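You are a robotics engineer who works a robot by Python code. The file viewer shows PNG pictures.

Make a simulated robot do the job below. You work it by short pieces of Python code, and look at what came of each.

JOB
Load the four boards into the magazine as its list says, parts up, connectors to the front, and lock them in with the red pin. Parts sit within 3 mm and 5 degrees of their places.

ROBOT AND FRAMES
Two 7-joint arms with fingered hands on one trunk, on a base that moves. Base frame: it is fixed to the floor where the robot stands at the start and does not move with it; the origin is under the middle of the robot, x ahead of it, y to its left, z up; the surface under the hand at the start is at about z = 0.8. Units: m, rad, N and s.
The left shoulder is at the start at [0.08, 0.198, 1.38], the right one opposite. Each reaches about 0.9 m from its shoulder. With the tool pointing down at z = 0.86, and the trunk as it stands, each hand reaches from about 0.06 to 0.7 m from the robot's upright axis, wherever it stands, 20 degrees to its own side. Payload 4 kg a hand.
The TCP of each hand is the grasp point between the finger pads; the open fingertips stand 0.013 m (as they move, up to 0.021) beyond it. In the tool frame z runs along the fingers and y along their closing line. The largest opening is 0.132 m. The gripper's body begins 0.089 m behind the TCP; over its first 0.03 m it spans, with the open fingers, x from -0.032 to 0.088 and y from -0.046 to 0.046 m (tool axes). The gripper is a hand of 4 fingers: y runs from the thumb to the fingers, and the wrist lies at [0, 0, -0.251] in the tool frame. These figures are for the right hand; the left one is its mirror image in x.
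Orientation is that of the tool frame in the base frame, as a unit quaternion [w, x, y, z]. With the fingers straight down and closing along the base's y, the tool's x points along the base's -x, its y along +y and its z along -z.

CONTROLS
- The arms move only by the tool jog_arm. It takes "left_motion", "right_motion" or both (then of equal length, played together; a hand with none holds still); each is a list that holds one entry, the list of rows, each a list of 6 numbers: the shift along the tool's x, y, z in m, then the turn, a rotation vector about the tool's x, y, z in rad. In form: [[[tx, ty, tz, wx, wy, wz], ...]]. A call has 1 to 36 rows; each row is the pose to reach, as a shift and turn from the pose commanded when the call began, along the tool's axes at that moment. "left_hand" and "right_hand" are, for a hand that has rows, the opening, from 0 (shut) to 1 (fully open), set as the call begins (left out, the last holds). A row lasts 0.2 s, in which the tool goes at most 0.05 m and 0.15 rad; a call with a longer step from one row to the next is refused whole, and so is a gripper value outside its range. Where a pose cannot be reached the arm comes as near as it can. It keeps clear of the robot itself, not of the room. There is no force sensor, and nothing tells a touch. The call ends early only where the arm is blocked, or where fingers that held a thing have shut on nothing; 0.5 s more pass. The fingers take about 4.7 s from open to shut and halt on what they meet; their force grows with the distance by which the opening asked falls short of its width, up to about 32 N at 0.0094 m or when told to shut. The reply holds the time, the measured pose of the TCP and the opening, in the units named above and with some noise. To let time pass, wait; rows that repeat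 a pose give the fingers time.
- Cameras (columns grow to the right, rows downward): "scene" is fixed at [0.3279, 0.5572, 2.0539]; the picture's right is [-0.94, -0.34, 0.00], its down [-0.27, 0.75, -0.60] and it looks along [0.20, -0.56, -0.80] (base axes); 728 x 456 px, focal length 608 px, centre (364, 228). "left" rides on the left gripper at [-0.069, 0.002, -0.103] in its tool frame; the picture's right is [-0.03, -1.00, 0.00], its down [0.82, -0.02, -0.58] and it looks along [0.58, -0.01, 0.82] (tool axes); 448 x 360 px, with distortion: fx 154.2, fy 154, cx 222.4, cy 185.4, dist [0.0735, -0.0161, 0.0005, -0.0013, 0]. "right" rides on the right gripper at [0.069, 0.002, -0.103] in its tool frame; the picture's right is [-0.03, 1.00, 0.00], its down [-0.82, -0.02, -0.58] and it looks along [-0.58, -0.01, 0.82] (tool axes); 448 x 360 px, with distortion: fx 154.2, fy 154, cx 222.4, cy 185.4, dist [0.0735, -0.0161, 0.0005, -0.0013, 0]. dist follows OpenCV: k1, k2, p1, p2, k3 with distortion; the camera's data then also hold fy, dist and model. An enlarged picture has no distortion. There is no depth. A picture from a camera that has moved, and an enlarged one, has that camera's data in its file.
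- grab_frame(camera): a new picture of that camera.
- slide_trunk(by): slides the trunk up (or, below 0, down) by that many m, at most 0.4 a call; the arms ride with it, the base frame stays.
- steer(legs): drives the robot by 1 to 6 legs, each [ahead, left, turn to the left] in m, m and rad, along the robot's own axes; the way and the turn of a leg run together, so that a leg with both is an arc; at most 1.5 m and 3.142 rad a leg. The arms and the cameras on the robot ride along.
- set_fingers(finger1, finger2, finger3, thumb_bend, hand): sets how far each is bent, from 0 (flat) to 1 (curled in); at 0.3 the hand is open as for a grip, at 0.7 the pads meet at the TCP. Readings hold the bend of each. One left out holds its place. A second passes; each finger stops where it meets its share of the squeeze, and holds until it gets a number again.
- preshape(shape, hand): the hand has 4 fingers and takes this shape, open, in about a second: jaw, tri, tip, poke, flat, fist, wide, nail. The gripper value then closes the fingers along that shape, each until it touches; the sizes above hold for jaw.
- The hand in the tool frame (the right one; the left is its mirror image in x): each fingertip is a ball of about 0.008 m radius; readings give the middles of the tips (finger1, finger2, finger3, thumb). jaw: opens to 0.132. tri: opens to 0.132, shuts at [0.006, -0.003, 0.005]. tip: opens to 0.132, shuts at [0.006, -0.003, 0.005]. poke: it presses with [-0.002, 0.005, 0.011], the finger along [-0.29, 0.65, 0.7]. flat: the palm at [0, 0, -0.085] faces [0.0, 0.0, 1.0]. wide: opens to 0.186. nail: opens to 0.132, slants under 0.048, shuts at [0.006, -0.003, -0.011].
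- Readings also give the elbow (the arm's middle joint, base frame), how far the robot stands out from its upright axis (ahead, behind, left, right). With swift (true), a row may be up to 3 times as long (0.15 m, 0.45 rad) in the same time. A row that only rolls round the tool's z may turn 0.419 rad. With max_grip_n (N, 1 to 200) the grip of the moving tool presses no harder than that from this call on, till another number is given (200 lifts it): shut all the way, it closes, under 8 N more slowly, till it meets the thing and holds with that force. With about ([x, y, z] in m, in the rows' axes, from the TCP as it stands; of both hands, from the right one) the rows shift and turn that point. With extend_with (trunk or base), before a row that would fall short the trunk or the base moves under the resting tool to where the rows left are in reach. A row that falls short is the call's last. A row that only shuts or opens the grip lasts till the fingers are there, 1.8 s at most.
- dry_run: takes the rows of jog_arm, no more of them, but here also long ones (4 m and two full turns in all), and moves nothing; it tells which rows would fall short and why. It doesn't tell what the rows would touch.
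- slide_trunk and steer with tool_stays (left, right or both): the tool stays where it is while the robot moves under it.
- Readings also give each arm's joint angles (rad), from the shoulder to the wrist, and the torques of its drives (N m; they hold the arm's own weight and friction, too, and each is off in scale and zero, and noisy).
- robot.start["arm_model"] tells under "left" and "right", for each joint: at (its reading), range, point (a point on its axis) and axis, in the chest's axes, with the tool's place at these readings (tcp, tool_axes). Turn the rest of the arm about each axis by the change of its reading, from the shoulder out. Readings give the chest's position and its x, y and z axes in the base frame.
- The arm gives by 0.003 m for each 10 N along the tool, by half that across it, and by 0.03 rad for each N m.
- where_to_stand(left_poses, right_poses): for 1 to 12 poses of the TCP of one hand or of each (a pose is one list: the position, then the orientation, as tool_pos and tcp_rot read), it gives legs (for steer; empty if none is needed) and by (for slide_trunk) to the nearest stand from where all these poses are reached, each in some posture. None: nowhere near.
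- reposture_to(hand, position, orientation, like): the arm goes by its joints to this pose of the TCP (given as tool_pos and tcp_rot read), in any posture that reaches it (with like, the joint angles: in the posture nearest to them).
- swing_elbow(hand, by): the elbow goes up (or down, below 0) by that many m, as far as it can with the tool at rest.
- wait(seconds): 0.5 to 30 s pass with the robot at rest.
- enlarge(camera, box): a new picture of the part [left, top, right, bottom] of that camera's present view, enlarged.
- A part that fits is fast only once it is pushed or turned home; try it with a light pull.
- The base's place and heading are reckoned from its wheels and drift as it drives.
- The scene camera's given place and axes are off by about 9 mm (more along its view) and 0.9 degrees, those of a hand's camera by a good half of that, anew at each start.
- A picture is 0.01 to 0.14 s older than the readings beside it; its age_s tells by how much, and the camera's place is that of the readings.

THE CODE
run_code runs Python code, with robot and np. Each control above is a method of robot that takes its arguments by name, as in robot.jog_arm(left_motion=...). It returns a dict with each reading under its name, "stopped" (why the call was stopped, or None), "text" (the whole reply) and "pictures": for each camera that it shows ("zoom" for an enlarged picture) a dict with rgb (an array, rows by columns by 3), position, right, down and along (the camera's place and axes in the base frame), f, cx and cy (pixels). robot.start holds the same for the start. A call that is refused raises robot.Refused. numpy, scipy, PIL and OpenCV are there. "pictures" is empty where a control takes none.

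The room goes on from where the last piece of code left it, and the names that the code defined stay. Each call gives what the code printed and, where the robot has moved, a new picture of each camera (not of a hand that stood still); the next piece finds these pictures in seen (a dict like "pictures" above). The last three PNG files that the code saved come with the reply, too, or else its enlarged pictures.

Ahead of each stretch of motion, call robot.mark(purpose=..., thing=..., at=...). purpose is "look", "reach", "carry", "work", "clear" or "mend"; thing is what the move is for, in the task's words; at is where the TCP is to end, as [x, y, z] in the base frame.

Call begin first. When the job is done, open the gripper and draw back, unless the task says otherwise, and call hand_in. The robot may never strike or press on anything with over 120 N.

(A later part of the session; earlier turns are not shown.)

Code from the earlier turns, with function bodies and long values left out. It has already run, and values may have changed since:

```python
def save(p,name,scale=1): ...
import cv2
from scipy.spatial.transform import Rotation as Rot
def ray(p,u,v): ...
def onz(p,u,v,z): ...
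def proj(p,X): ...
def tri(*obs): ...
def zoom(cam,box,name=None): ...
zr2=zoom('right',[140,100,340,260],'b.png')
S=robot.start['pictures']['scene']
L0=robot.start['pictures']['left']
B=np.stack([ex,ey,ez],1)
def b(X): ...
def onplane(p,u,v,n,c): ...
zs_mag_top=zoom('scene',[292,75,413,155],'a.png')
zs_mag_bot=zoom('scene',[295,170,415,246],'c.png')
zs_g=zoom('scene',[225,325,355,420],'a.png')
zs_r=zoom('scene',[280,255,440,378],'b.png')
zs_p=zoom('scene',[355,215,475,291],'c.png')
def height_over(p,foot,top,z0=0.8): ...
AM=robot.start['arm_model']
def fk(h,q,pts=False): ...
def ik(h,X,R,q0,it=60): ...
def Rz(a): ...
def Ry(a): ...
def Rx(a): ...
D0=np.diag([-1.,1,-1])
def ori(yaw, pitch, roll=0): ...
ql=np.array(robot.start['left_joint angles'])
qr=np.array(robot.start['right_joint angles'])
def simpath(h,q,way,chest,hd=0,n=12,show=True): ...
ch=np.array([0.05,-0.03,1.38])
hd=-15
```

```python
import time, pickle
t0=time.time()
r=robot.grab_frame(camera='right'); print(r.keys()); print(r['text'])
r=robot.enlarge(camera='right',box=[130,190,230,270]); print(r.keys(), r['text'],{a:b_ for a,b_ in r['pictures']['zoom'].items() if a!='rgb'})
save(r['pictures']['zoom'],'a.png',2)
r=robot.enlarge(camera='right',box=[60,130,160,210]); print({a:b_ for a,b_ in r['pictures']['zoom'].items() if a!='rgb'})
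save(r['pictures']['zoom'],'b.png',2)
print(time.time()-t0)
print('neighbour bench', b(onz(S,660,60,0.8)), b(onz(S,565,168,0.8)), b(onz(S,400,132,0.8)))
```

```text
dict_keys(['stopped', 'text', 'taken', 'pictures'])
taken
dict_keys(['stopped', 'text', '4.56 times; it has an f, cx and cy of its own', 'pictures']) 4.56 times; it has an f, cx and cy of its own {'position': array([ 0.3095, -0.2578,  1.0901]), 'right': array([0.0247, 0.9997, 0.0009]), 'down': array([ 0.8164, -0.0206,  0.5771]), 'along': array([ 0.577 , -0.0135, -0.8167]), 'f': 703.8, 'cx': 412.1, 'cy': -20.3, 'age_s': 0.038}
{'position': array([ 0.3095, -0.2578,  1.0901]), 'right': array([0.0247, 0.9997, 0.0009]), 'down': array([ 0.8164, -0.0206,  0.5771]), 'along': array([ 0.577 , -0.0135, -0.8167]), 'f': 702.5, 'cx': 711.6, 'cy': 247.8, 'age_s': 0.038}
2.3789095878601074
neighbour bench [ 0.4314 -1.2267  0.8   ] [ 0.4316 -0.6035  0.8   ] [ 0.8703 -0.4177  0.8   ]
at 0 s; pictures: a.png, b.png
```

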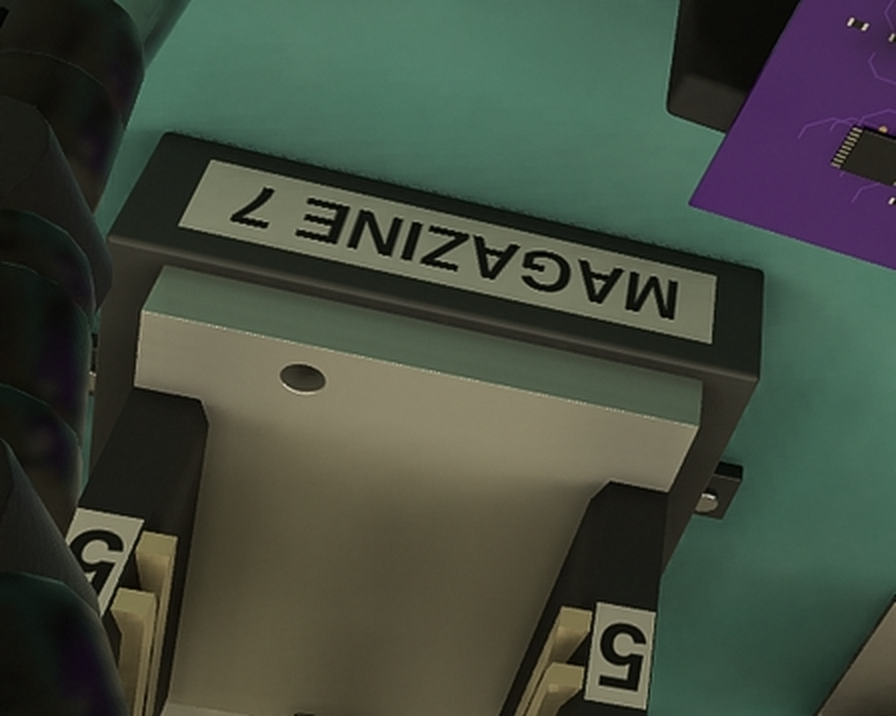

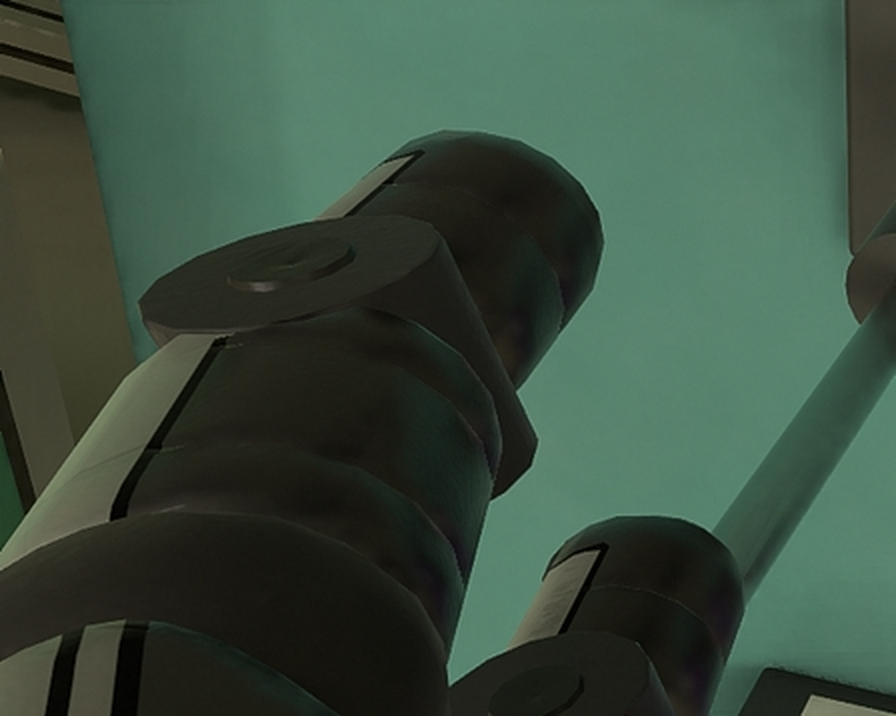

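```python
def mosaic(cam,box,k=5):
    W,H=(728,456) if cam=='scene' else (448,360)
    tw,thh=W/k,H/k
    nx=max(1,int(np.ceil((box[2]-box[0]-tw)/(tw*0.88)))+1); ny=max(1,int(np.ceil((box[3]-box[1]-thh)/(thh*0.88)))+1)
    T=[]
    for y in np.linspace(box[1],max(box[1],box[3]-thh),ny):
        for x in np.linspace(box[0],max(box[0],box[2]-tw),nx):
            T.append(zoom(cam,[int(x),int(y),int(min(W,x+tw)),int(min(H,y+thh))]))
    f=(608.1 if cam=='scene' else 154.2)*k
    x0=min(-p['cx']/p['f'] for p in T);x1=max((p['rgb'].shape[1]-p['cx'])/p['f'] for p in T)
    y0=min(-p['cy']/p['f'] for p in T);y1=max((p['rgb'].shape[0]-p['cy'])/p['f'] for p in T)
    w,h=int((x1-x0)*f),int((y1-y0)*f); acc=np.zeros((h,w,3),np.float32); wt=np.zeros((h,w),np.float32)
    for p in T:
        s=f/p['f']; M=np.array([[s,0,-x0*f-s*p['cx']],[0,s,-y0*f-s*p['cy']]])
        hh,ww=p['rgb'].shape[:2]
        m=np.outer(np.clip(np.minimum(np.arange(hh),np.arange(hh)[::-1])-2,0,20),np.clip(np.minimum(np.arange(ww),np.arange(ww)[::-1])-2,0,20)).astype(np.float32)
        mw=cv2.warpAffine(m,M,(w,h)); acc+=cv2.warpAffine(p['rgb'].astype(np.float32),M,(w,h),flags=cv2.INTER_CUBIC,borderMode=cv2.BORDER_REPLICATE)*mw[...,None]; wt+=mw
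    q=dict(T[0]); q.update(rgb=np.clip(acc/np.maximum(wt,1e-6)[...,None],0,255).astype(np.uint8),f=f,cx=-x0*f,cy=-y0*f,cam=cam,rd=dict(RD))
    return q
RD={k:v for k,v in robot.start.items() if k not in('pictures','arm_model')}
def upd(r):
    RD.update({k:v for k,v in r.items() if k!='pictures'}); return r
def q2R(q): return Rot.from_quat([q[1],q[2],q[3],q[0]]).as_matrix()
def R2q(R):
    q=Rot.from_matrix(R).as_quat(); return [float(q[3]),float(q[0]),float(q[1]),float(q[2])]
def pose(h,rd=None):  # in bench frame
    rd=rd or RD
    return B.T@np.array(rd[h+'_tool_pos']), B.T@q2R(rd[h+'_tcp_rot'])
def W(X): return [round(float(v),4) for v in B@np.array(X,float)]
from scipy.spatial.transform import Slerp
from scipy.ndimage import gaussian_filter1d
def plan(h,way,v=0.035,w=0.13,n=None,blend=0.6,start=None):
    """way: list of (X,R[,v]) in bench frame -> list of poses, corners rounded"""
    X0,R0_=start or pose(h); Xs=[X0];Rs=[R0_];T=[0]
    for p in way:
        X=np.array(p[0],float);R=p[1];vv=p[2] if len(p)>2 else v
        d=max(np.linalg.norm(X-Xs[-1])/vv,np.linalg.norm(Rot.from_matrix(R@Rs[-1].T).as_rotvec())/w,1e-3)
        Xs.append(X);Rs.append(R);T.append(T[-1]+d)
    T=np.array(T); pad=2*blend
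    t=np.arange(-pad-3,T[-1]+pad+3,0.05); tc=np.clip(t,0,T[-1])
    P=np.stack([np.interp(tc,T,np.array(Xs)[:,i]) for i in range(3)],1)
    Q=Slerp(T,Rot.from_matrix(Rs))(tc).as_quat()
    for i in range(1,len(Q)):
        if Q[i]@Q[i-1]<0: Q[i]*=-1
    if blend>0: P=gaussian_filter1d(P,blend/0.05,axis=0,mode='nearest');Q=gaussian_filter1d(Q,blend/0.05,axis=0,mode='nearest')
    N=n or max(1,int(np.ceil(T[-1]+2*pad)))
    ts=np.linspace(-pad,T[-1]+pad,N+1)[1:]
    out=[(np.array([np.interp(s,t,P[:,i]) for i in range(3)]),Rot.from_quat([np.interp(s,t,Q[:,i]) for i in range(4)]).as_matrix()) for s in ts]
    out[-1]=(Xs[-1],Rs[-1]); return out
def rows(h,poses,start=None):
    X0,R0_=start or pose(h)
    return [[[float(a) for a in np.r_[R0_.T@(X-X0),Rot.from_matrix(R0_.T@R).as_rotvec()]] for X,R in poses]]
def show(h):
    X,R=pose(h); print(h,'tcp',X,'z',R[:,2],'y',R[:,1],'gap',RD[h+'_finger_gap'],'q',RD[h+'_joint angles'],'elbow',b(RD[h+'_elbow']).round(2))
def run(left=None,right=None,**kw):
    a={}
    if left: a['left_motion']=rows('left',left)
    if right: a['right_motion']=rows('right',right)
    r=upd(robot.jog_arm(**a,**kw)); print('t',r['t'],'stopped:',r['stopped'])
    if left: show('left')
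    if right: show('right')
    return r
def dry(left=None,right=None):
    a={}
    if left: a['left_motion']=rows('left',left)
    if right: a['right_motion']=rows('right',right)
    print(robot.dry_run(**a)['text'])
V={}
V['R0']=mosaic('right',[120,110,335,355],5); print(V['R0']['rgb'].shape); save(V['R0'],'a.png')
V['L0']=mosaic('left',[270,0,448,140],5); save(V['L0'],'b.png')
V['S0']=mosaic('scene',[225,70,540,430],4)
show('left');show('right')
```

```text
(1183, 1057, 3)
left tcp [0.3354 0.1969 0.9875] z [-0.0012 -0.0026 -1.    ] y [-0.3504  0.9366 -0.002 ] gap 0.1319 q [-0.405, -0.635, 1.342, 1.307, 1.995, 2.698, -2.313] elbow [0.04 0.21 1.14]
right tcp [ 0.4445 -0.1119  0.9874] z [-0.0026  0.0012 -1.    ] y [-0.3486  0.9373  0.002 ] gap 0.1317 q [0.204, -0.693, 1.285, 1.454, 1.904, 2.8, 0.129] elbow [ 0.16 -0.15  1.13]
at 0 s; pictures: a.png, b.png
```

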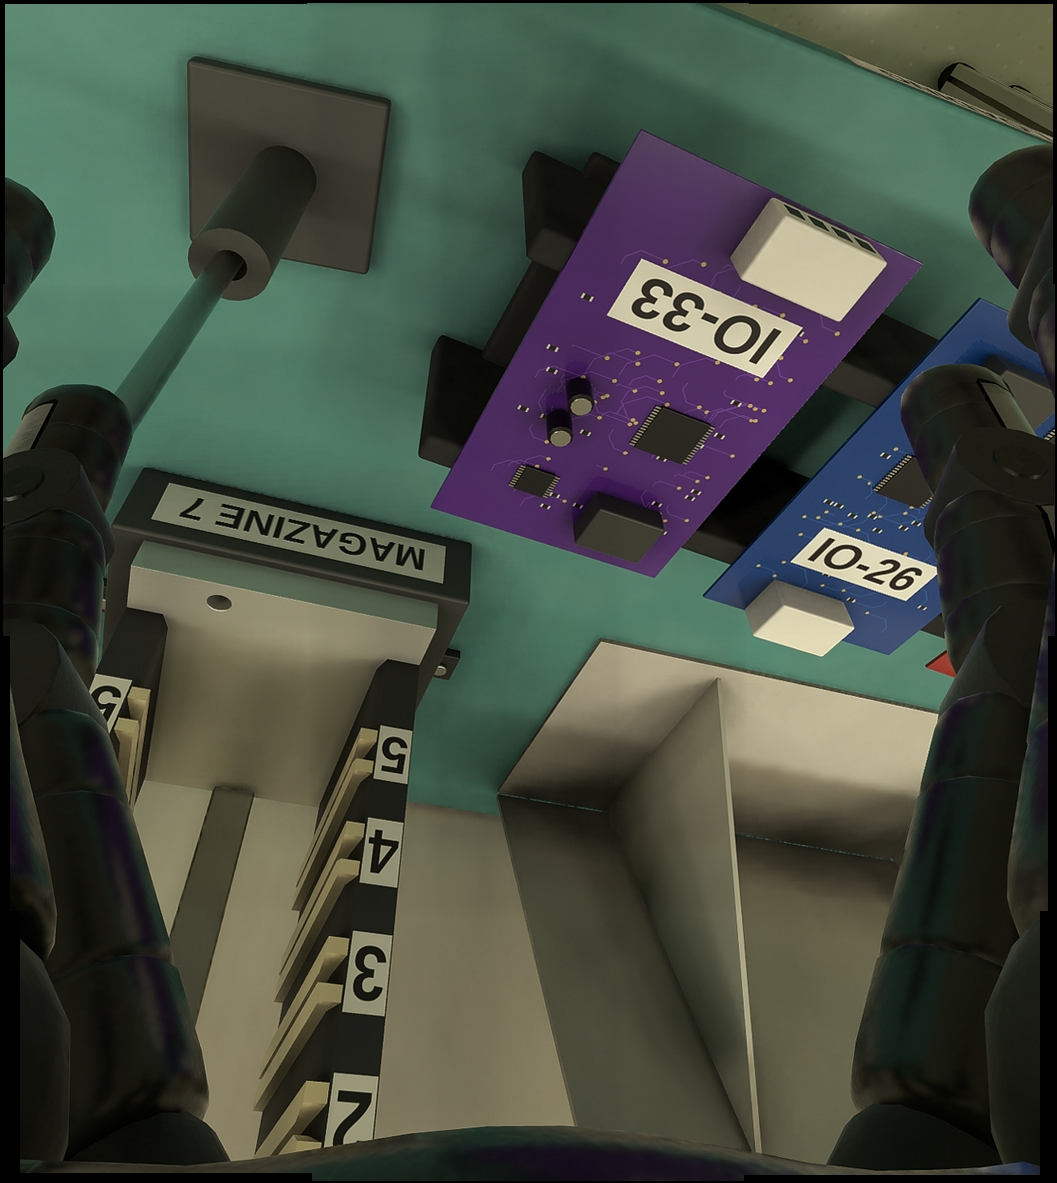

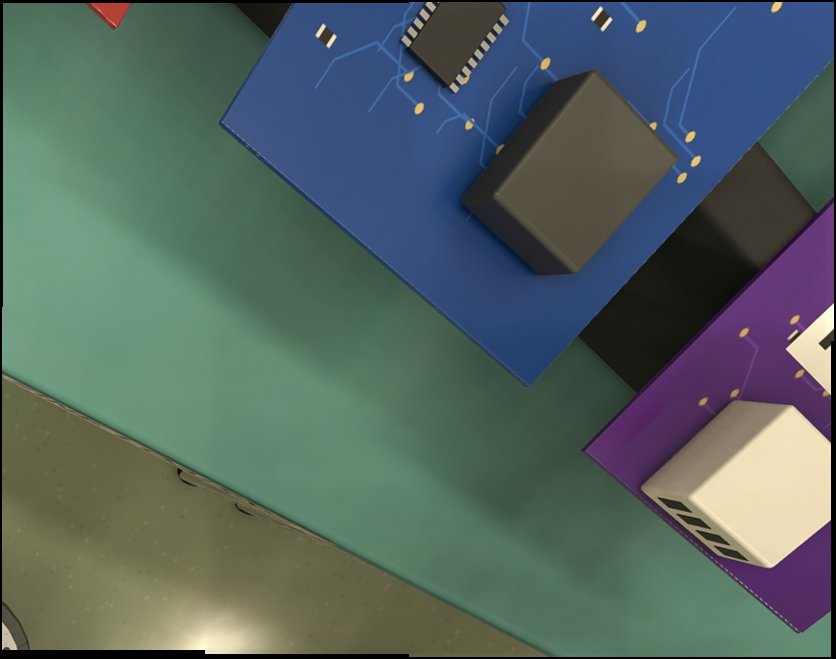

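```python
def rect(p,O,U,Vv,res=0.00025):
    """picture of the plane O + s*U + t*V (bench frame)"""
    O,U,Vv=[np.array(a,float) for a in (O,U,Vv)]
    w=int(round(np.linalg.norm(U)/res));h=int(round(np.linalg.norm(Vv)/res))
    s,t=np.meshgrid(np.arange(w)/w,np.arange(h)/h)
    X=(O+s[...,None]*U+t[...,None]*Vv)@B.T-np.array(p['position'])
    z=X@p['along']; u=X@p['right']/z*p['f']+p['cx']; v=X@p['down']/z*p['f']+p['cy']
    return cv2.remap(p['rgb'],u.astype(np.float32),v.astype(np.float32),cv2.INTER_CUBIC)
def gam(im,g=0.6): return (255*(im/255.)**g).astype(np.uint8)
im=rect(V['S0'],(0.70,0.45,0.866),(0,-0.6,0),(-0.28,0,0),0.0004)
save(gam(im),'a.png')
z=zoom('scene',[380,340,450,420]); save(gam(z['rgb']),'b.png',1.5)
z=zoom('scene',[430,145,510,215]); zk=z; save(gam(z['rgb']),'c.png',1.5)
```

```text
at 0 s; pictures: a.png, b.png, c.png
```

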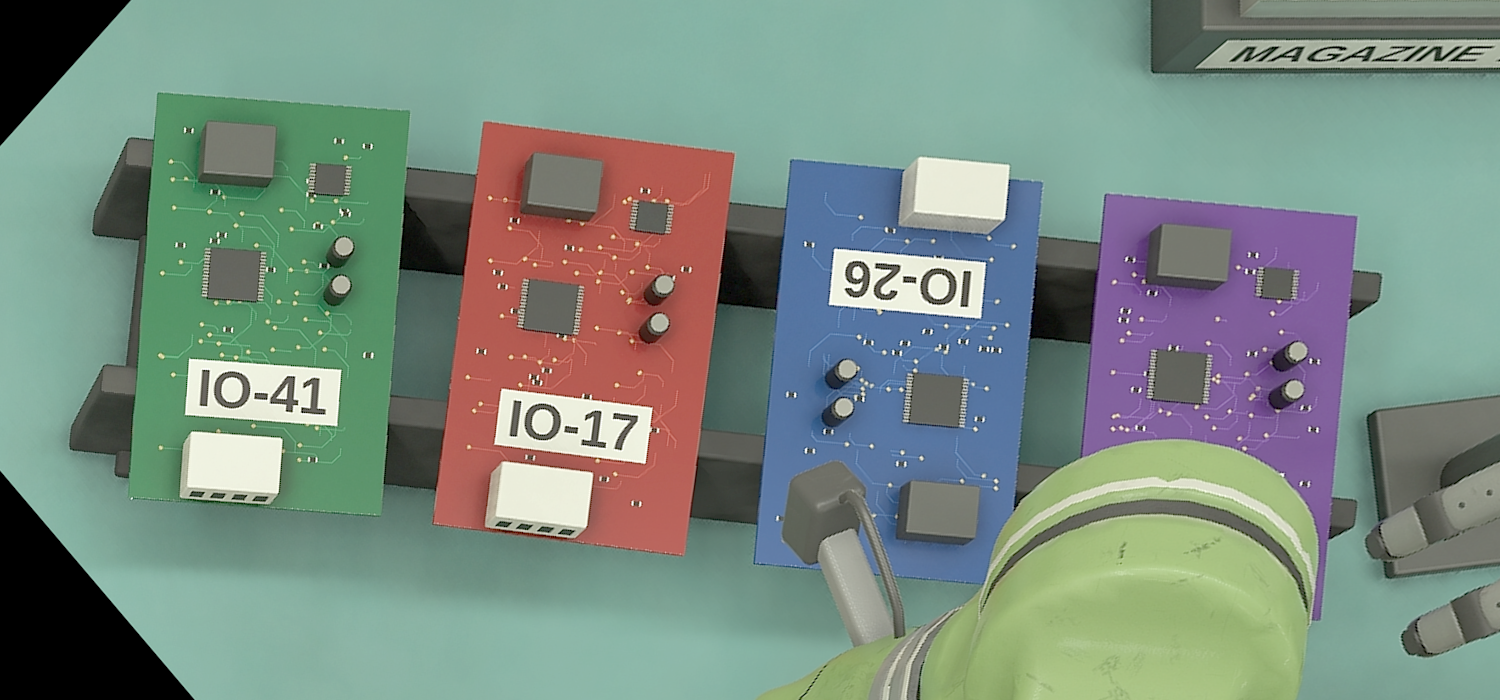

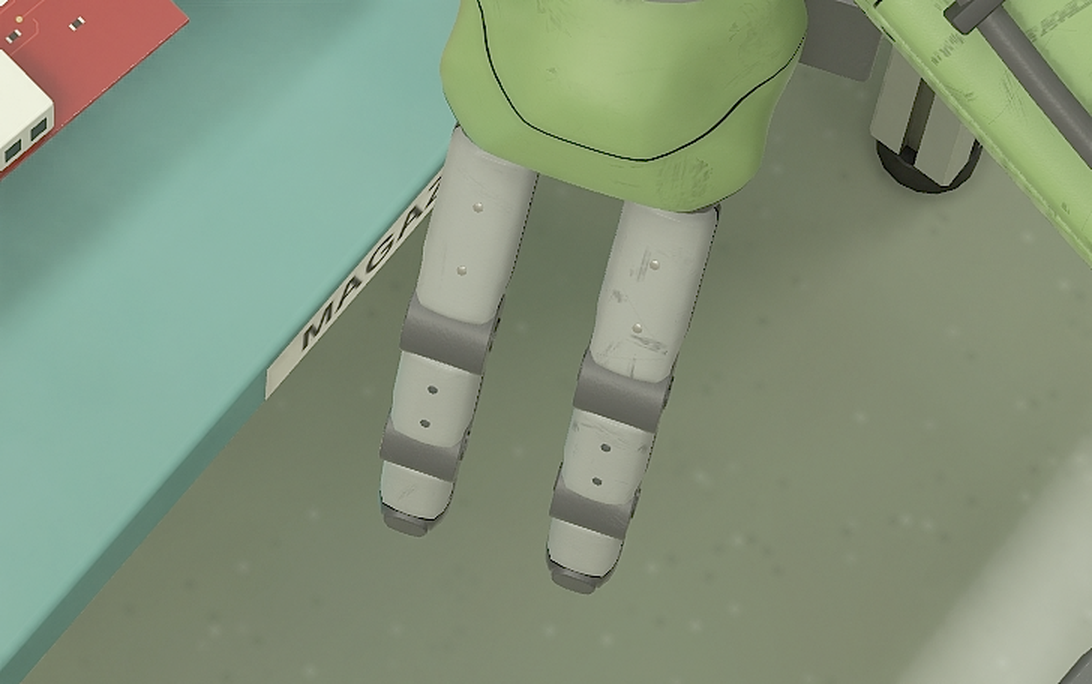

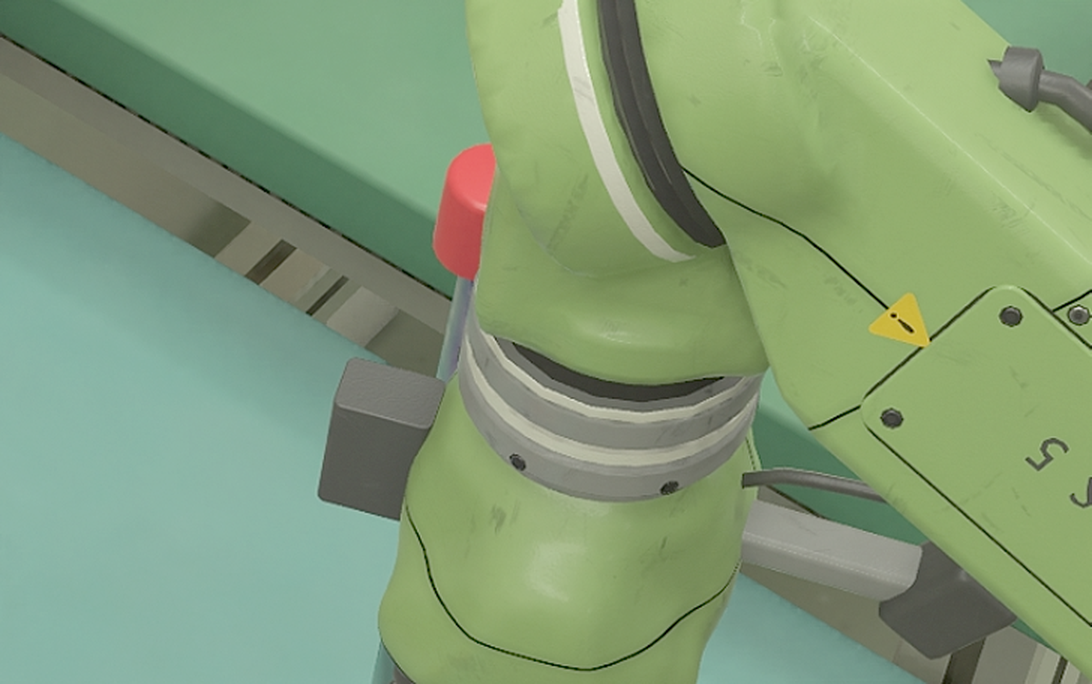

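```python
pinxy=np.array([0.526,-0.175])
def at_xy(p,u,v,xy):
    o,d=ray(p,u,v);o=b(o);d=b(d);t=((xy-o[:2])@d[:2])/(d[:2]@d[:2]);return o+d*t
print('knob',at_xy(zk,485/1.5,172/1.5,pinxy),at_xy(zk,473/1.5,250/1.5,pinxy))
Xl,Rl=pose('left');Xr,Rr_=pose('right')
tl=b([0.42,0.24,1.11]); tr=b([0.31,-0.23,1.05])
pl=plan('left',[(tl,B.T@ori(15,15,0))],n=8); pr=plan('right',[(tr,Rr_)],n=8)
dry(pl,pr)
robot.mark(purpose='look',thing='the list of the magazine',at=W(tl))
r=run(pl,pr)
```

```text
knob [ 0.5252 -0.1754  1.1062] [ 0.5246 -0.1757  1.0814]
right hand would fall short: row 2, 3, 4, 5, 6, 7, 8 (row 2: the arm would meet the robot's body; short by 0.008 m and 0.0 rad; no clear posture reaches the last pose from here; it does with the base -0.141 m ahead and 0.141 to the left; it does with the tool turned by [-0.192, -0.192, 0.0] rad about the base axes; with extend_with the robot looks for a place from which the rows are in reach)
left fingertips at the last pose, as now bent (base frame): [[0.418, 0.317, 1.11], [0.384, 0.308, 1.101], [0.422, 0.165, 1.101], [0.456, 0.174, 1.11]]
right fingertips at the last pose, as now bent (base frame): [[0.292, -0.155, 1.045], [0.328, -0.155, 1.045], [0.328, -0.303, 1.045], [0.292, -0.303, 1.045]]
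t 0.9 stopped: None
left tcp [0.3307 0.225  1.006 ] z [ 0.032   0.0169 -0.9993] y [-0.3858  0.9226  0.0033] gap 0.1319 q [-0.337, -0.716, 1.421, 1.332, 1.995, 2.676, -2.33] elbow [0.03 0.21 1.15]
right tcp [ 0.4433 -0.1108  0.989 ] z [-0.0026  0.0012 -1.    ] y [-0.3486  0.9373  0.002 ] gap 0.1317 q [0.204, -0.695, 1.272, 1.464, 1.908, 2.794, 0.133] elbow [ 0.16 -0.16  1.13]
at 1 s; pictures: scene, left
```

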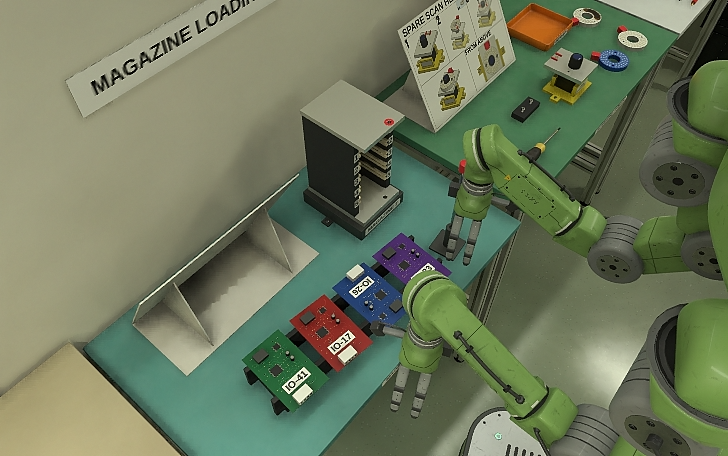

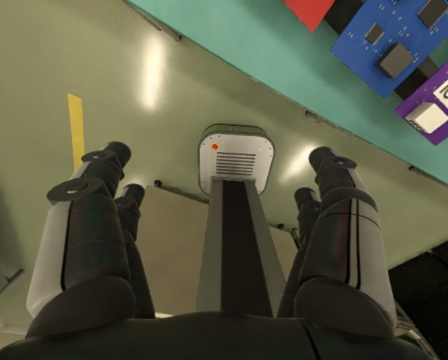

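```python
def dry(left=None,right=None,quiet=False):
    a={}
    if left: a['left_motion']=rows('left',left)
    if right: a['right_motion']=rows('right',right)
    t=robot.dry_run(**a)['text']; ok='fall short' not in t
    if not quiet or not ok: print('\n'.join(l for l in t.split('\n') if 'fingertips' not in l))
    return ok
def run(left=None,right=None,**kw):
    if not dry(left,right,True): raise RuntimeError('would fall short')
    a={}
    if left: a['left_motion']=rows('left',left)
    if right: a['right_motion']=rows('right',right)
    r=upd(robot.jog_arm(**a,**kw)); print('t',r['t'],'stopped:',r['stopped'])
    for l in r['text'].split('\n'):
        if not l.startswith(('t:','left_','right_','trunk','robot x','stands','chest')): print('  >',l)
    if left: show('left')
    if right: show('right')
    return r
def P7(X,R): return W(X)+R2q(B@R)
LP=[P7((0.87,0.26,1.15),ori(0,25,0)),P7((0.60,0.086,0.866),ori(-5,-20,0)),P7((0.54,0.347,0.866),ori(176,-20,0)),P7((0.5,-0.03,0.866),ori(176,-20,0)),P7((0.69,-0.133,0.89),ori(180,-20,0)),P7((0.69,-0.133,1.05),ori(180,-20,0))]
RP=[P7((0.46,-0.2,1.13),ori(20,75,180)),P7((0.52,-0.176,1.11),ori(20,75,180)),P7((0.72,-0.163,1.44),ori(20,75,180)),P7((0.72,-0.163,1.14),ori(20,75,180)),P7((0.5,-0.42,1.2),ori(0,75,180))]
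print(robot.where_to_stand(left_poses=LP,right_poses=RP)['text'])
ch=np.array([0.05,-0.03,0]);hd=-15
def asnow(X,R): return B.T@(Rz(-hd)@(np.array(X)-ch)), B.T@Rz(-hd)@R
for yaw in [0,20,35]:
    R=ori(yaw,75,180); X=np.array([0.52,-0.176,1.11])-0.07*R[:,2]
    Xn,Rn=asnow(X,R); print(yaw,B@Xn)
    p=plan('right',[(b([0.42,-0.15,1.02]),pose('right')[1]),(Xn,Rn)],w=0.14); print(len(p)); dry(right=p)
```

```text
legs: [[0.075, 0.0, 0.0], [0.0, 0.0, -1.047]]
by: 0.0
0 [ 0.4265 -0.0369  1.1281]
27
right hand would fall short: row 2, 3, 4, 5, 6, 7, 8, 9, 10, 11, 12, 13, 14, 15, 16, 17, 18, 19, 20, 21, 22, 23, 24, 25, 26, 27 (row 2: the arm would meet the robot's body; short by 0.02 m and 0.0 rad; another posture of the arm reaches the last pose; with extend_with the robot looks for a place from which the rows are in reach)
20 [ 0.4364 -0.0582  1.1281]
25
right hand would fall short: row 2, 3, 4, 5, 6, 7, 8, 9, 10, 11, 12, 13, 14, 15, 16, 17, 18, 19, 20, 21, 22, 23, 24, 25 (row 2: the arm would meet the robot's body; short by 0.021 m and 0.0 rad; another posture of the arm reaches the last pose; with extend_with the robot looks for a place from which the rows are in reach)
35 [ 0.4483 -0.0712  1.1281]
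24
right hand would fall short: row 2, 3, 4, 5, 6, 7, 8, 9, 10, 11, 12, 13, 14, 15, 16, 17, 18, 19, 20, 21, 22, 23, 24 (row 2: the arm would meet the robot's body; short by 0.02 m and 0.0 rad; another posture of the arm reaches the last pose; with extend_with the robot looks for a place from which the rows are in reach)
at 1 s; pictures: scene
```

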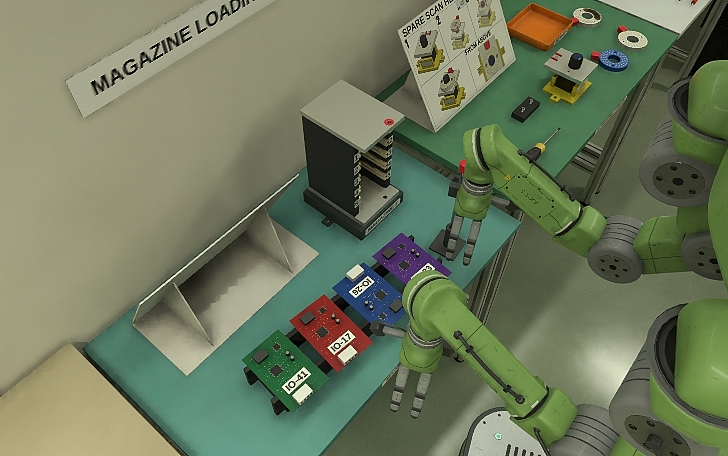

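```python
Xr,Rr_=pose('right')
def short(h,poses):
    t=robot.dry_run(**{h+'_motion':rows(h,poses)})['text']
    l=t.split('\n')[0]; i=l.find('(')
    return l[i:i+170] if 'fall short' in l else 'OK'
for d in [(0.03,0,0),(-0.03,0,0),(0,0.03,0),(0,-0.03,0),(0,0,0.03),(0,0,-0.03),(0,0.2,0),(0.06,0.2,0.05)]:
    print(d,short('right',[(Xr+b(d),Rr_)]))
for ax in ['x','y','z']:
    for a in [-15,15]:
        print(ax,a,short('right',[(Xr,B.T@Rot.from_euler(ax,a,degrees=True).as_matrix()@B@Rr_)]))
```

```text
(0.03, 0, 0) OK
(-0.03, 0, 0) (row 1: the arm would meet the robot's body; short by 0.03 m and 0.0 rad; the last pose is in reach with the trunk moved by 0.05 m; with extend_with the robot looks for a
(0, 0.03, 0) (row 1: the arm would meet the robot's body; short by 0.03 m and 0.0 rad; another posture of the arm reaches the last pose; with extend_with the robot looks for a place f
(0, -0.03, 0) OK
(0, 0, 0.03) (row 1: the arm would meet the robot's body; short by 0.03 m and 0.0 rad; the last pose is in reach with the trunk moved by 0.05 m; with extend_with the robot looks for a
(0, 0, -0.03) OK
(0, 0.2, 0) (row 1: the arm would meet the robot's body; short by 0.2 m and 0.0 rad; another posture of the arm reaches the last pose; with extend_with the robot looks for a place fr
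(0.06, 0.2, 0.05) (row 1: the arm would meet the robot's body; short by 0.215 m and 0.0 rad; another posture of the arm reaches the last pose; with extend_with the robot looks for a place 
x -15 (row 1: the arm would meet the robot's body; short by 0.0 m and 0.279 rad; another posture of the arm reaches the last pose; with extend_with the robot looks for a place 
x 15 OK
y -15 OK
y 15 (row 1: the arm would meet the robot's body; short by 0.0 m and 0.279 rad; the last pose is in reach with the trunk moved by 0.05 m; with extend_with the robot looks for 
z -15 OK
z 15 OK
at 1 s; pictures: scene
```

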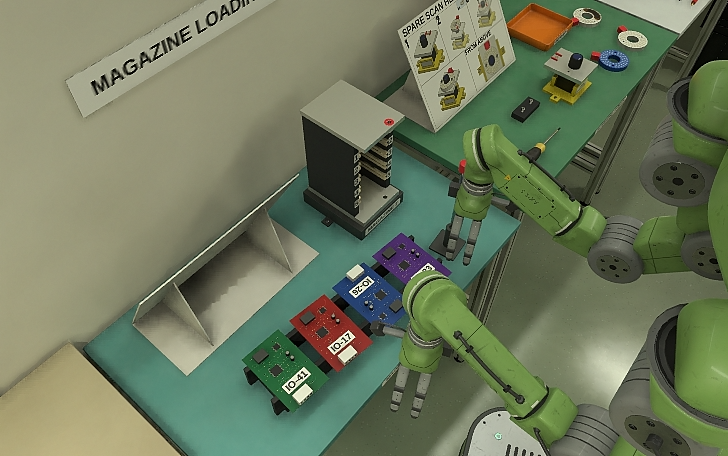

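```python
def ob(*a): return B.T@ori(*a)
for mid in [((0.40,-0.17,1.0),ob(0,20,0)),((0.40,-0.17,1.0),ob(0,30,-20)),((0.42,-0.15,1.02),ob(30,30,20)),((0.40,-0.15,0.98),ob(50,25,40))]:
    print(mid[0],short('right',plan('right',[(b(mid[0]),mid[1])])))
    for yaw in [10,35]:
        R=ori(yaw,75,180); X=np.array([0.52,-0.176,1.11])-0.07*R[:,2]
        Xn,Rn=asnow(X,R)
        p=plan('right',[(b(mid[0]),mid[1]),(Xn,Rn)],w=0.14); print('  ',yaw,len(p),short('right',p))
```

```text
(0.4, -0.17, 1.0) OK
   10 26 (row 14: joint 5 at its end (1 is at the shoulder); short by 0.007 m and 0.105 rad; another posture of the arm reaches the last pose; with extend_with the robot looks for
   35 24 (row 16: joint 5, 6 at its end (1 is at the shoulder); short by 0.009 m and 0.14 rad; another posture of the arm reaches the last pose; with extend_with the robot looks f
(0.4, -0.17, 1.0) OK
   10 29 (row 26: the arm would meet the other arm; short by 0.006 m and 4.154 rad; another posture of the arm reaches the last pose; with extend_with the robot looks for a place 
   35 28 (row 19: joint 5 at its end (1 is at the shoulder); short by 0.007 m and 0.122 rad; another posture of the arm reaches the last pose; with extend_with the robot looks for
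(0.42, -0.15, 1.02) OK
   10 27 (row 12: joint 4, 5 at its end (1 is at the shoulder); short by 0.005 m and 0.122 rad; another posture of the arm reaches the last pose; with extend_with the robot looks 
   35 25 (row 14: joint 5 at its end (1 is at the shoulder); short by 0.003 m and 0.07 rad; another posture of the arm reaches the last pose; with extend_with the robot looks for 
(0.4, -0.15, 0.98) OK
   10 26 (row 10: joint 5 at its end (1 is at the shoulder); short by 0.003 m and 0.052 rad; another posture of the arm reaches the last pose; with extend_with the robot looks for
   35 24 (row 13: joint 5 at its end (1 is at the shoulder); short by 0.008 m and 0.105 rad; another posture of the arm reaches the last pose; with extend_with the robot looks for
at 1 s; pictures: scene
```

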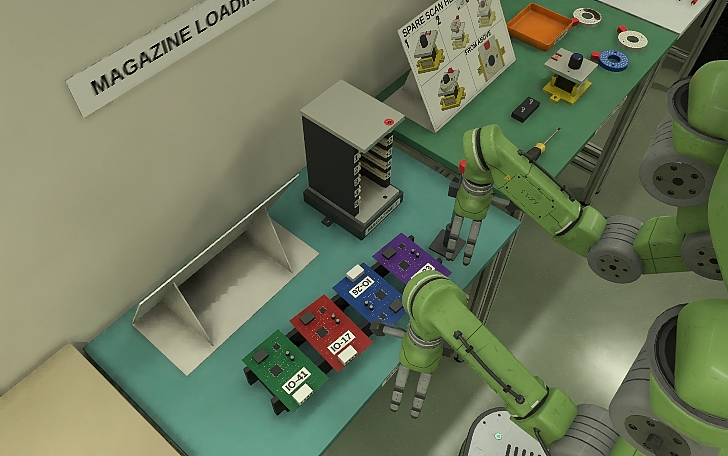

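```python
qr=np.array(RD['right_joint angles'])
for ch,hd in [(np.array([0.05,-0.03,1.38]),-15),(np.array([0.05,-0.03,1.43]),-15)]:
 for roll in [-180,180]:
  for yaw,pit in [(-15,80),(-25,80)]:
    print(roll,yaw,pit)
    R=ori(yaw,pit,roll);Xp=np.array([0.52,-0.176,1.11])
    simpath('right',qr,[(ch+Rz(hd)@[0.377,-0.259,-0.392],(hd,0,0)),((Xp-0.07*R[:,2]).round(3),(yaw,pit,roll)),(Xp,(yaw,pit,roll)),(Xp+[0,0,0.09],(yaw,pit,roll)),((0.5,-0.36,1.2),(yaw-40,pit,roll)),((0.6,-0.25,1.44),(yaw-25,pit,roll)),((0.72,-0.163,1.44),(yaw,pit,roll)),((0.72,-0.163,1.14),(yaw,pit,roll))],ch,hd,n=24)
```

```text
-180 -15 80
[ 0.453 -0.158  1.122] (-15, 80, -180) [-1.07 -0.82  0.76  1.98  1.53  1.4  -0.86] 0.0 elbow [ 0.01 -0.31  1.1 ]
[ 0.52  -0.176  1.11 ] (-15, 80, -180) [-0.82 -0.68  0.75  1.84  1.76  1.13 -0.88] 0.0 elbow [ 0.03 -0.27  1.08]
[ 0.52  -0.176  1.2  ] (-15, 80, -180) [-0.82 -0.69  0.96  1.92  1.84  1.3  -1.2 ] 0.0 elbow [ 0.05 -0.26  1.1 ]
(0.5, -0.36, 1.2) (-55, 80, -180) [-0.55 -0.53  0.99  1.71  1.39  1.69 -1.17] 0.0001 elbow [ 0.1  -0.23  1.1 ]
(0.6, -0.25, 1.44) (-40, 80, -180) [-0.68  0.14  1.31  1.21  1.47  1.85 -1.73] 0.0 elbow [ 0.25 -0.16  1.23]
(0.72, -0.163, 1.44) (-15, 80, -180) [-0.6   0.38  1.11  1.07  2.08  1.5  -1.68] 0.0001 elbow [ 0.29 -0.16  1.25]
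(0.72, -0.163, 1.14) (-15, 80, -180) [-0.6  -0.01  0.7   1.25  2.01  0.94 -1.  ] 0.0 elbow [ 0.2  -0.2   1.11]
-180 -25 80
[ 0.458 -0.147  1.122] (-25, 80, -180) [-1.16 -0.73  0.92  1.72  1.31  1.69 -0.9 ] 0.0 elbow [ 0.05 -0.28  1.1 ]
[ 0.52  -0.176  1.11 ] (-25, 80, -180) [-0.92 -0.63  0.88  1.64  1.51  1.4  -0.83] 0.0 elbow [ 0.06 -0.25  1.09]
[ 0.52  -0.176  1.2  ] (-25, 80, -180) [-0.92 -0.64  1.06  1.72  1.55  1.52 -1.13] 0.0 elbow [ 0.08 -0.24  1.11]
(0.5, -0.36, 1.2) (-65, 80, -180) [-0.58 -0.44  1.09  1.47  1.17  1.9  -1.17] 0.0001 elbow [ 0.13 -0.22  1.12]
(0.6, -0.25, 1.44) (-50, 80, -180) [-0.72  0.25  1.29  1.02  1.24  1.94 -1.64] 0.0 elbow [ 0.26 -0.15  1.25]
(0.72, -0.163, 1.44) (-25, 80, -180) [-0.67  0.46  1.1   0.92  1.82  1.55 -1.53] 0.0001 elbow [ 0.3  -0.14  1.26]
(0.72, -0.163, 1.14) (-25, 80, -180) [-0.67  0.07  0.74  1.08  1.73  1.14 -0.84] 0.0 elbow [ 0.22 -0.18  1.12]
180 -15 80
[ 0.453 -0.158  1.122] (-15, 80, 180) [-1.    0.07  0.53  2.57  0.82  2.86  3.  ] 0.2256 elbow [ 0.18 -0.15  1.09]
[ 0.52  -0.176  1.11 ] (-15, 80, 180) [-0.69  0.16  0.37  2.57  1.18  2.86  3.  ] 0.2399 elbow [ 0.2  -0.18  1.09]
[ 0.52  -0.176  1.2  ] (-15, 80, 180) [-0.79  0.29  0.39  2.57  1.02  2.86  3.  ] 0.2376 elbow [ 0.23 -0.15  1.11]
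(0.5, -0.36, 1.2) (-55, 80, 180) [-0.46  0.37  0.33  2.57  0.72  2.86  3.  ] 0.1941 elbow [ 0.27 -0.2   1.12]
(0.6, -0.25, 1.44) (-40, 80, 180) [-0.62  1.05  0.07  2.32  0.79  2.86  3.  ] 0.1893 elbow [ 0.37 -0.13  1.25]
(0.72, -0.163, 1.44) (-15, 80, 180) [-0.6   1.09  0.07  2.14  1.22  2.86  3.  ] 0.1779 elbow [ 0.37 -0.14  1.27]
(0.72, -0.163, 1.14) (-15, 80, 180) [-0.52  0.63  0.07  2.34  1.37  2.86  3.  ] 0.2914 elbow [ 0.3  -0.18  1.14]
180 -25 80
[ 0.458 -0.147  1.122] (-25, 80, 180) [-1.07  0.19  0.42  2.57  0.62  2.86  3.  ] 0.2347 elbow [ 0.18 -0.13  1.1 ]
[ 0.52  -0.176  1.11 ] (-25, 80, 180) [-0.79  0.22  0.33  2.57  0.94  2.86  3.  ] 0.2488 elbow [ 0.21 -0.16  1.09]
[ 0.52  -0.176  1.2  ] (-25, 80, 180) [-0.85  0.36  0.33  2.57  0.83  2.86  3.  ] 0.2464 elbow [ 0.24 -0.13  1.12]
(0.5, -0.36, 1.2) (-65, 80, 180) [-0.49  0.45  0.24  2.57  0.56  2.86  3.  ] 0.2074 elbow [ 0.28 -0.19  1.12]
(0.6, -0.25, 1.44) (-50, 80, 180) [-0.64  1.09  0.06  2.26  0.65  2.86  3.  ] 0.2025 elbow [ 0.37 -0.12  1.27]
(0.72, -0.163, 1.44) (-25, 80, 180) [-0.63  1.11  0.06  2.13  1.07  2.86  3.  ] 0.1919 elbow [ 0.37 -0.12  1.27]
(0.72, -0.163, 1.14) (-25, 80, 180) [-0.59  0.65  0.06  2.36  1.18  2.86  3.  ] 0.3064 elbow [ 0.3  -0.17  1.14]
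-180 -15 80
[ 0.453 -0.158  1.122] (-15, 80, -180) [-1.08 -0.76  0.61  1.93  1.49  1.34 -0.7 ] 0.0 elbow [ 0.   -0.32  1.14]
[ 0.52  -0.176  1.11 ] (-15, 80, -180) [-0.82 -0.62  0.61  1.79  1.69  1.06 -0.71] 0.0 elbow [ 0.02 -0.27  1.13]
[ 0.52  -0.176  1.2  ] (-15, 80, -180) [-0.82 -0.67  0.8   1.91  1.81  1.21 -1.04] 0.0 elbow [ 0.04 -0.26  1.14]
(0.5, -0.36, 1.2) (-55, 80, -180) [-0.55 -0.5   0.83  1.72  1.39  1.64 -1.03] 0.0001 elbow [ 0.08 -0.24  1.14]
(0.6, -0.25, 1.44) (-40, 80, -180) [-0.68  0.05  1.18  1.37  1.48  1.81 -1.65] 0.0 elbow [ 0.24 -0.17  1.24]
(0.72, -0.163, 1.44) (-15, 80, -180) [-0.6   0.29  1.01  1.2   2.1   1.45 -1.62] 0.0001 elbow [ 0.28 -0.17  1.26]
(0.72, -0.163, 1.14) (-15, 80, -180) [-0.6   0.03  0.54  1.26  1.94  0.86 -0.85] 0.0 elbow [ 0.19 -0.2   1.14]
-180 -25 80
[ 0.458 -0.147  1.122] (-25, 80, -180) [-1.16 -0.67  0.76  1.69  1.3   1.65 -0.76] 0.0 elbow [ 0.04 -0.28  1.13]
[ 0.52  -0.176  1.11 ] (-25, 80, -180) [-0.92 -0.57  0.72  1.61  1.48  1.36 -0.69] 0.0 elbow [ 0.05 -0.26  1.13]
[ 0.52  -0.176  1.2  ] (-25, 80, -180) [-0.92 -0.6   0.9   1.73  1.54  1.46 -0.99] 0.0 elbow [ 0.07 -0.25  1.14]
(0.5, -0.36, 1.2) (-65, 80, -180) [-0.58 -0.41  0.92  1.5   1.19  1.87 -1.05] 0.0001 elbow [ 0.12 -0.23  1.15]
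(0.6, -0.25, 1.44) (-50, 80, -180) [-0.72  0.16  1.17  1.18  1.25  1.91 -1.57] 0.0 elbow [ 0.25 -0.15  1.26]
(0.72, -0.163, 1.44) (-25, 80, -180) [-0.67  0.37  1.01  1.06  1.82  1.51 -1.47] 0.0001 elbow [ 0.29 -0.15  1.28]
(0.72, -0.163, 1.14) (-25, 80, -180) [-0.67  0.11  0.58  1.09  1.67  1.08 -0.7 ] 0.0 elbow [ 0.21 -0.18  1.16]
180 -15 80
[ 0.453 -0.158  1.122] (-15, 80, 180) [-0.91  0.02  0.48  2.57  0.94  2.86  3.  ] 0.2606 elbow [ 0.17 -0.17  1.13]
[ 0.52  -0.176  1.11 ] (-15, 80, 180) [-0.61  0.12  0.32  2.57  1.29  2.86  3.  ] 0.2709 elbow [ 0.19 -0.2   1.13]
[ 0.52  -0.176  1.2  ] (-15, 80, 180) [-0.75  0.23  0.36  2.57  1.08  2.86  3.  ] 0.2687 elbow [ 0.22 -0.16  1.15]
(0.5, -0.36, 1.2) (-55, 80, 180) [-0.45  0.29  0.33  2.57  0.76  2.86  3.  ] 0.2264 elbow [ 0.25 -0.21  1.15]
(0.6, -0.25, 1.44) (-40, 80, 180) [-0.63  0.95  0.05  2.41  0.79  2.86  3.  ] 0.221 elbow [ 0.35 -0.13  1.27]
(0.72, -0.163, 1.44) (-15, 80, 180) [-0.6   1.    0.05  2.23  1.22  2.86  3.  ] 0.1923 elbow [ 0.36 -0.14  1.29]
(0.72, -0.163, 1.14) (-15, 80, 180) [-0.51  0.58  0.05  2.38  1.38  2.86  3.  ] 0.3186 elbow [ 0.29 -0.19  1.18]
180 -25 80
[ 0.458 -0.147  1.122] (-25, 80, 180) [-1.02  0.15  0.38  2.57  0.69  2.86  3.  ] 0.2709 elbow [ 0.18 -0.14  1.14]
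[ 0.52  -0.176  1.11 ] (-25, 80, 180) [-0.73  0.16  0.3   2.57  1.04  2.86  3.  ] 0.2813 elbow [ 0.19 -0.18  1.13]
[ 0.52  -0.176  1.2  ] (-25, 80, 180) [-0.83  0.31  0.3   2.57  0.86  2.86  3.  ] 0.279 elbow [ 0.22 -0.15  1.15]
(0.5, -0.36, 1.2) (-65, 80, 180) [-0.49  0.36  0.26  2.57  0.59  2.86  3.  ] 0.2386 elbow [ 0.26 -0.2   1.16]
(0.6, -0.25, 1.44) (-50, 80, 180) [-0.64  0.98  0.06  2.34  0.65  2.86  3.  ] 0.2331 elbow [ 0.36 -0.13  1.28]
(0.72, -0.163, 1.44) (-25, 80, 180) [-0.63  1.02  0.06  2.2   1.07  2.86  3.  ] 0.2048 elbow [ 0.36 -0.13  1.3 ]
(0.72, -0.163, 1.14) (-25, 80, 180) [-0.56  0.59  0.06  2.36  1.22  2.86  3.  ] 0.3317 elbow [ 0.29 -0.17  1.18]
at 1 s; pictures: none, as the robot has not moved
```

```python
def hand_spheres(h,gap=0.132):
    s=1 if h=='right' else -1; g=gap/2+0.008; S_=[]
    ym=0.025+(0.063-0.025)*(gap/0.132)**0.8
    for x in (-0.018,0.018):
        for sy in (-1,1):
            ch_=np.array([(0.03,-0.09,0.012),(ym,-0.05,0.011),(g,-0.016,0.0095),(g,0.008,0.008)])
            for a,c in zip(ch_[:-1],ch_[1:]):
                for t in np.linspace(0,1,5):
                    y,z,r=a*(1-t)+c*t; S_.append((x,sy*y,z,r))
    for z in np.arange(-0.10,-0.16,-0.01):
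        for x in (-0.02,0,0.02):
            for y in (-0.031,-0.015,0,0.015,0.031): S_.append((x,y,z,0.015))
    for z in np.arange(-0.17,-0.27,-0.01): S_.append((0,0,z,0.045))
    S_+= [(s*0.073,0,-0.11,0.02),(s*0.05,0,-0.125,0.012)]
    for z in (-0.13,-0.145,-0.16): S_.append((-s*0.048,0,z,0.016))
    return np.array(S_)
def dbox(P,lo,hi):
    d=np.maximum(np.array(lo)-P,P-np.array(hi)); return np.linalg.norm(np.maximum(d,0),axis=1)+np.minimum(d.max(1),0)
def dseg(P,a,c,r):
    a=np.array(a);c=np.array(c);t=np.clip((P-a)@(c-a)/((c-a)@(c-a)),0,1);return np.linalg.norm(P-a-t[:,None]*(c-a),axis=1)-r
def dcard(P):
    Q=P.copy();Q[:,1]=np.maximum(0,np.abs(P[:,1]-0.264)-0.212);return dseg(Q,(0.95,0,0.8),(0.79,0,1.075),0.003)
OBS={'pin':lambda P:dseg(P,(0.52,-0.176,0.8),(0.52,-0.176,1.1),0.011),'card':dcard,'wall':lambda P:0.98-P[:,0],
     'bench':lambda P:dbox(P,(0.41,-1.5,0.7),(1,0.6,0.8)),'mag':lambda P:dbox(P,(0.70,-0.215,0.8),(0.9,-0.046,1.11)),'rack':lambda P:dbox(P,(0.44,-0.105,0.8),(0.665,0.41,0.885))}
def clear(h,poses,gap=0.132,obs=None):
    S_=hand_spheres(h,gap); out={}
    for k,f in (obs or OBS).items():
        d=[(f(X+S_[:,:3]@R.T)-S_[:,3]).min() for X,R in poses]; out[k]=(round(float(min(d)),3),int(np.argmin(d)))
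    print(h,out)
R=ori(-12,72,-180); X=np.array([0.52,-0.176,1.11])-0.075*R[:,2]; Xn,Rn=asnow(X,R); print(B@Xn)
pr=plan('right',[(b((0.385,-0.20,1.0)),ob(0,14,-12)),(b((0.40,-0.11,1.06)),ob(0,43,-96)),(Xn,Rn)],w=0.145)
tl=b([0.47,0.33,1.12])
pl=plan('left',[(tl,ob(15,20,0))],n=len(pr),blend=0.3)
print(len(pr)); clear('right',pr); clear('left',pl); dry(pl,pr)
```

```text
[ 0.4205 -0.0231 -0.2968]
55
right {'pin': (0.014, 0), 'card': (0.294, 9), 'wall': (0.477, 6), 'bench': (-0.05, 24), 'mag': (0.197, 6), 'rack': (-0.028, 21)}
left {'pin': (0.349, 0), 'card': (0.375, 0), 'wall': (0.566, 0), 'bench': (0.193, 0), 'mag': (0.377, 0), 'rack': (0.122, 0)}
Traceback (most recent call last):
  File "code17", line 34, in <module>
    print(len(pr)); clear('right',pr); clear('left',pl); dry(pl,pr)
                                                         ~~~^^^^^^^
  File "code13", line 5, in dry
    t=robot.dry_run(**a)['text']; ok='fall short' not in t
      ~~~~~~~~~~~~~^^^^^
Refused: the rows must be a list of 1 to 36 entries
at 1 s; pictures: none, as the robot has not moved
```

```python
ch=np.array([0.05,-0.03,0]);hd=-15
R=ori(-12,72,-180); X=np.array([0.52,-0.176,1.11])-0.075*R[:,2]; Xn,Rn=asnow(X,R); print(B@Xn)
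pr=plan('right',[(b((0.385,-0.20,1.0)),ob(0,14,-12)),(b((0.40,-0.11,1.06)),ob(0,43,-96)),(Xn,Rn)],w=0.145)
tl=b([0.47,0.33,1.12])
pl=plan('left',[(tl,ob(15,20,0))],n=14); pl+= [pl[-1]]*(len(pr)-14)
print(len(pr)); clear('right',pr); clear('left',pl); dry(pl,pr)
```

```text
[ 0.4205 -0.0231  1.1332]
26
right {'pin': (0.014, 0), 'card': (0.294, 8), 'wall': (0.477, 6), 'bench': (0.173, 0), 'mag': (0.197, 6), 'rack': (0.089, 0)}
left {'pin': (0.351, 0), 'card': (0.375, 0), 'wall': (0.566, 0), 'bench': (0.194, 0), 'mag': (0.378, 0), 'rack': (0.123, 0)}
right hand would fall short: row 25 (row 25: joint 3, 6 at its end (1 is at the shoulder); short by 0.006 m and 4.555 rad; another posture of the arm reaches the last pose; with extend_with the robot looks for a place from which the rows are in reach)
at 1 s; pictures: scene
```

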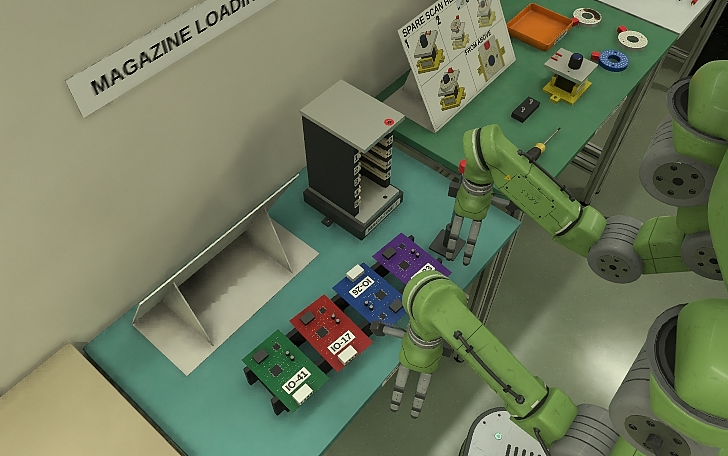

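```python
def rows(h,poses,start=None):
    X0,R0_=start or pose(h); out=[]; prev=np.zeros(3)
    for X,R in poses:
        v=Rot.from_matrix(R0_.T@R).as_rotvec(); a=np.linalg.norm(v)
        if a>2:
            v2=v*(a-2*np.pi)/a
            if np.linalg.norm(v2-prev)<np.linalg.norm(v-prev): v=v2
        prev=v; out.append([float(c) for c in np.r_[R0_.T@(X-X0),v]])
    return [out]
robot.mark(purpose='reach',thing='red pin',at=W(Xn))
r=run(pl,pr,right_hand=0.45,left_hand=0.82)
```

```text
t 2.0 stopped: stopped in row 2 (right hand): the arm was blocked (arm near the robot's body); the commanded pose is now the measured one
  > left joints allow a turn about the tool's z of: [0.698, -5.411]
  > right joints allow a turn about the tool's z of: [2.793, 0.0]
  > stopped in row 2 (right hand): the arm was blocked (arm near the robot's body); the commanded pose is now the measured one
left tcp [0.3311 0.2234 1.0058] z [ 0.0305  0.0207 -0.9993] y [-0.3859  0.9225  0.0073] gap 0.0647 q [-0.337, -0.71, 1.438, 1.332, 1.937, 2.738, -2.386] elbow [0.03 0.21 1.15]
right tcp [ 0.4429 -0.1095  0.9885] z [ 0.0005  0.0044 -1.    ] y [-0.3561  0.9345  0.004 ] gap 0.0988 q [0.202, -0.707, 1.302, 1.464, 1.864, 2.847, 0.084] elbow [ 0.16 -0.16  1.13]
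at 2 s; pictures: scene, right, left
```

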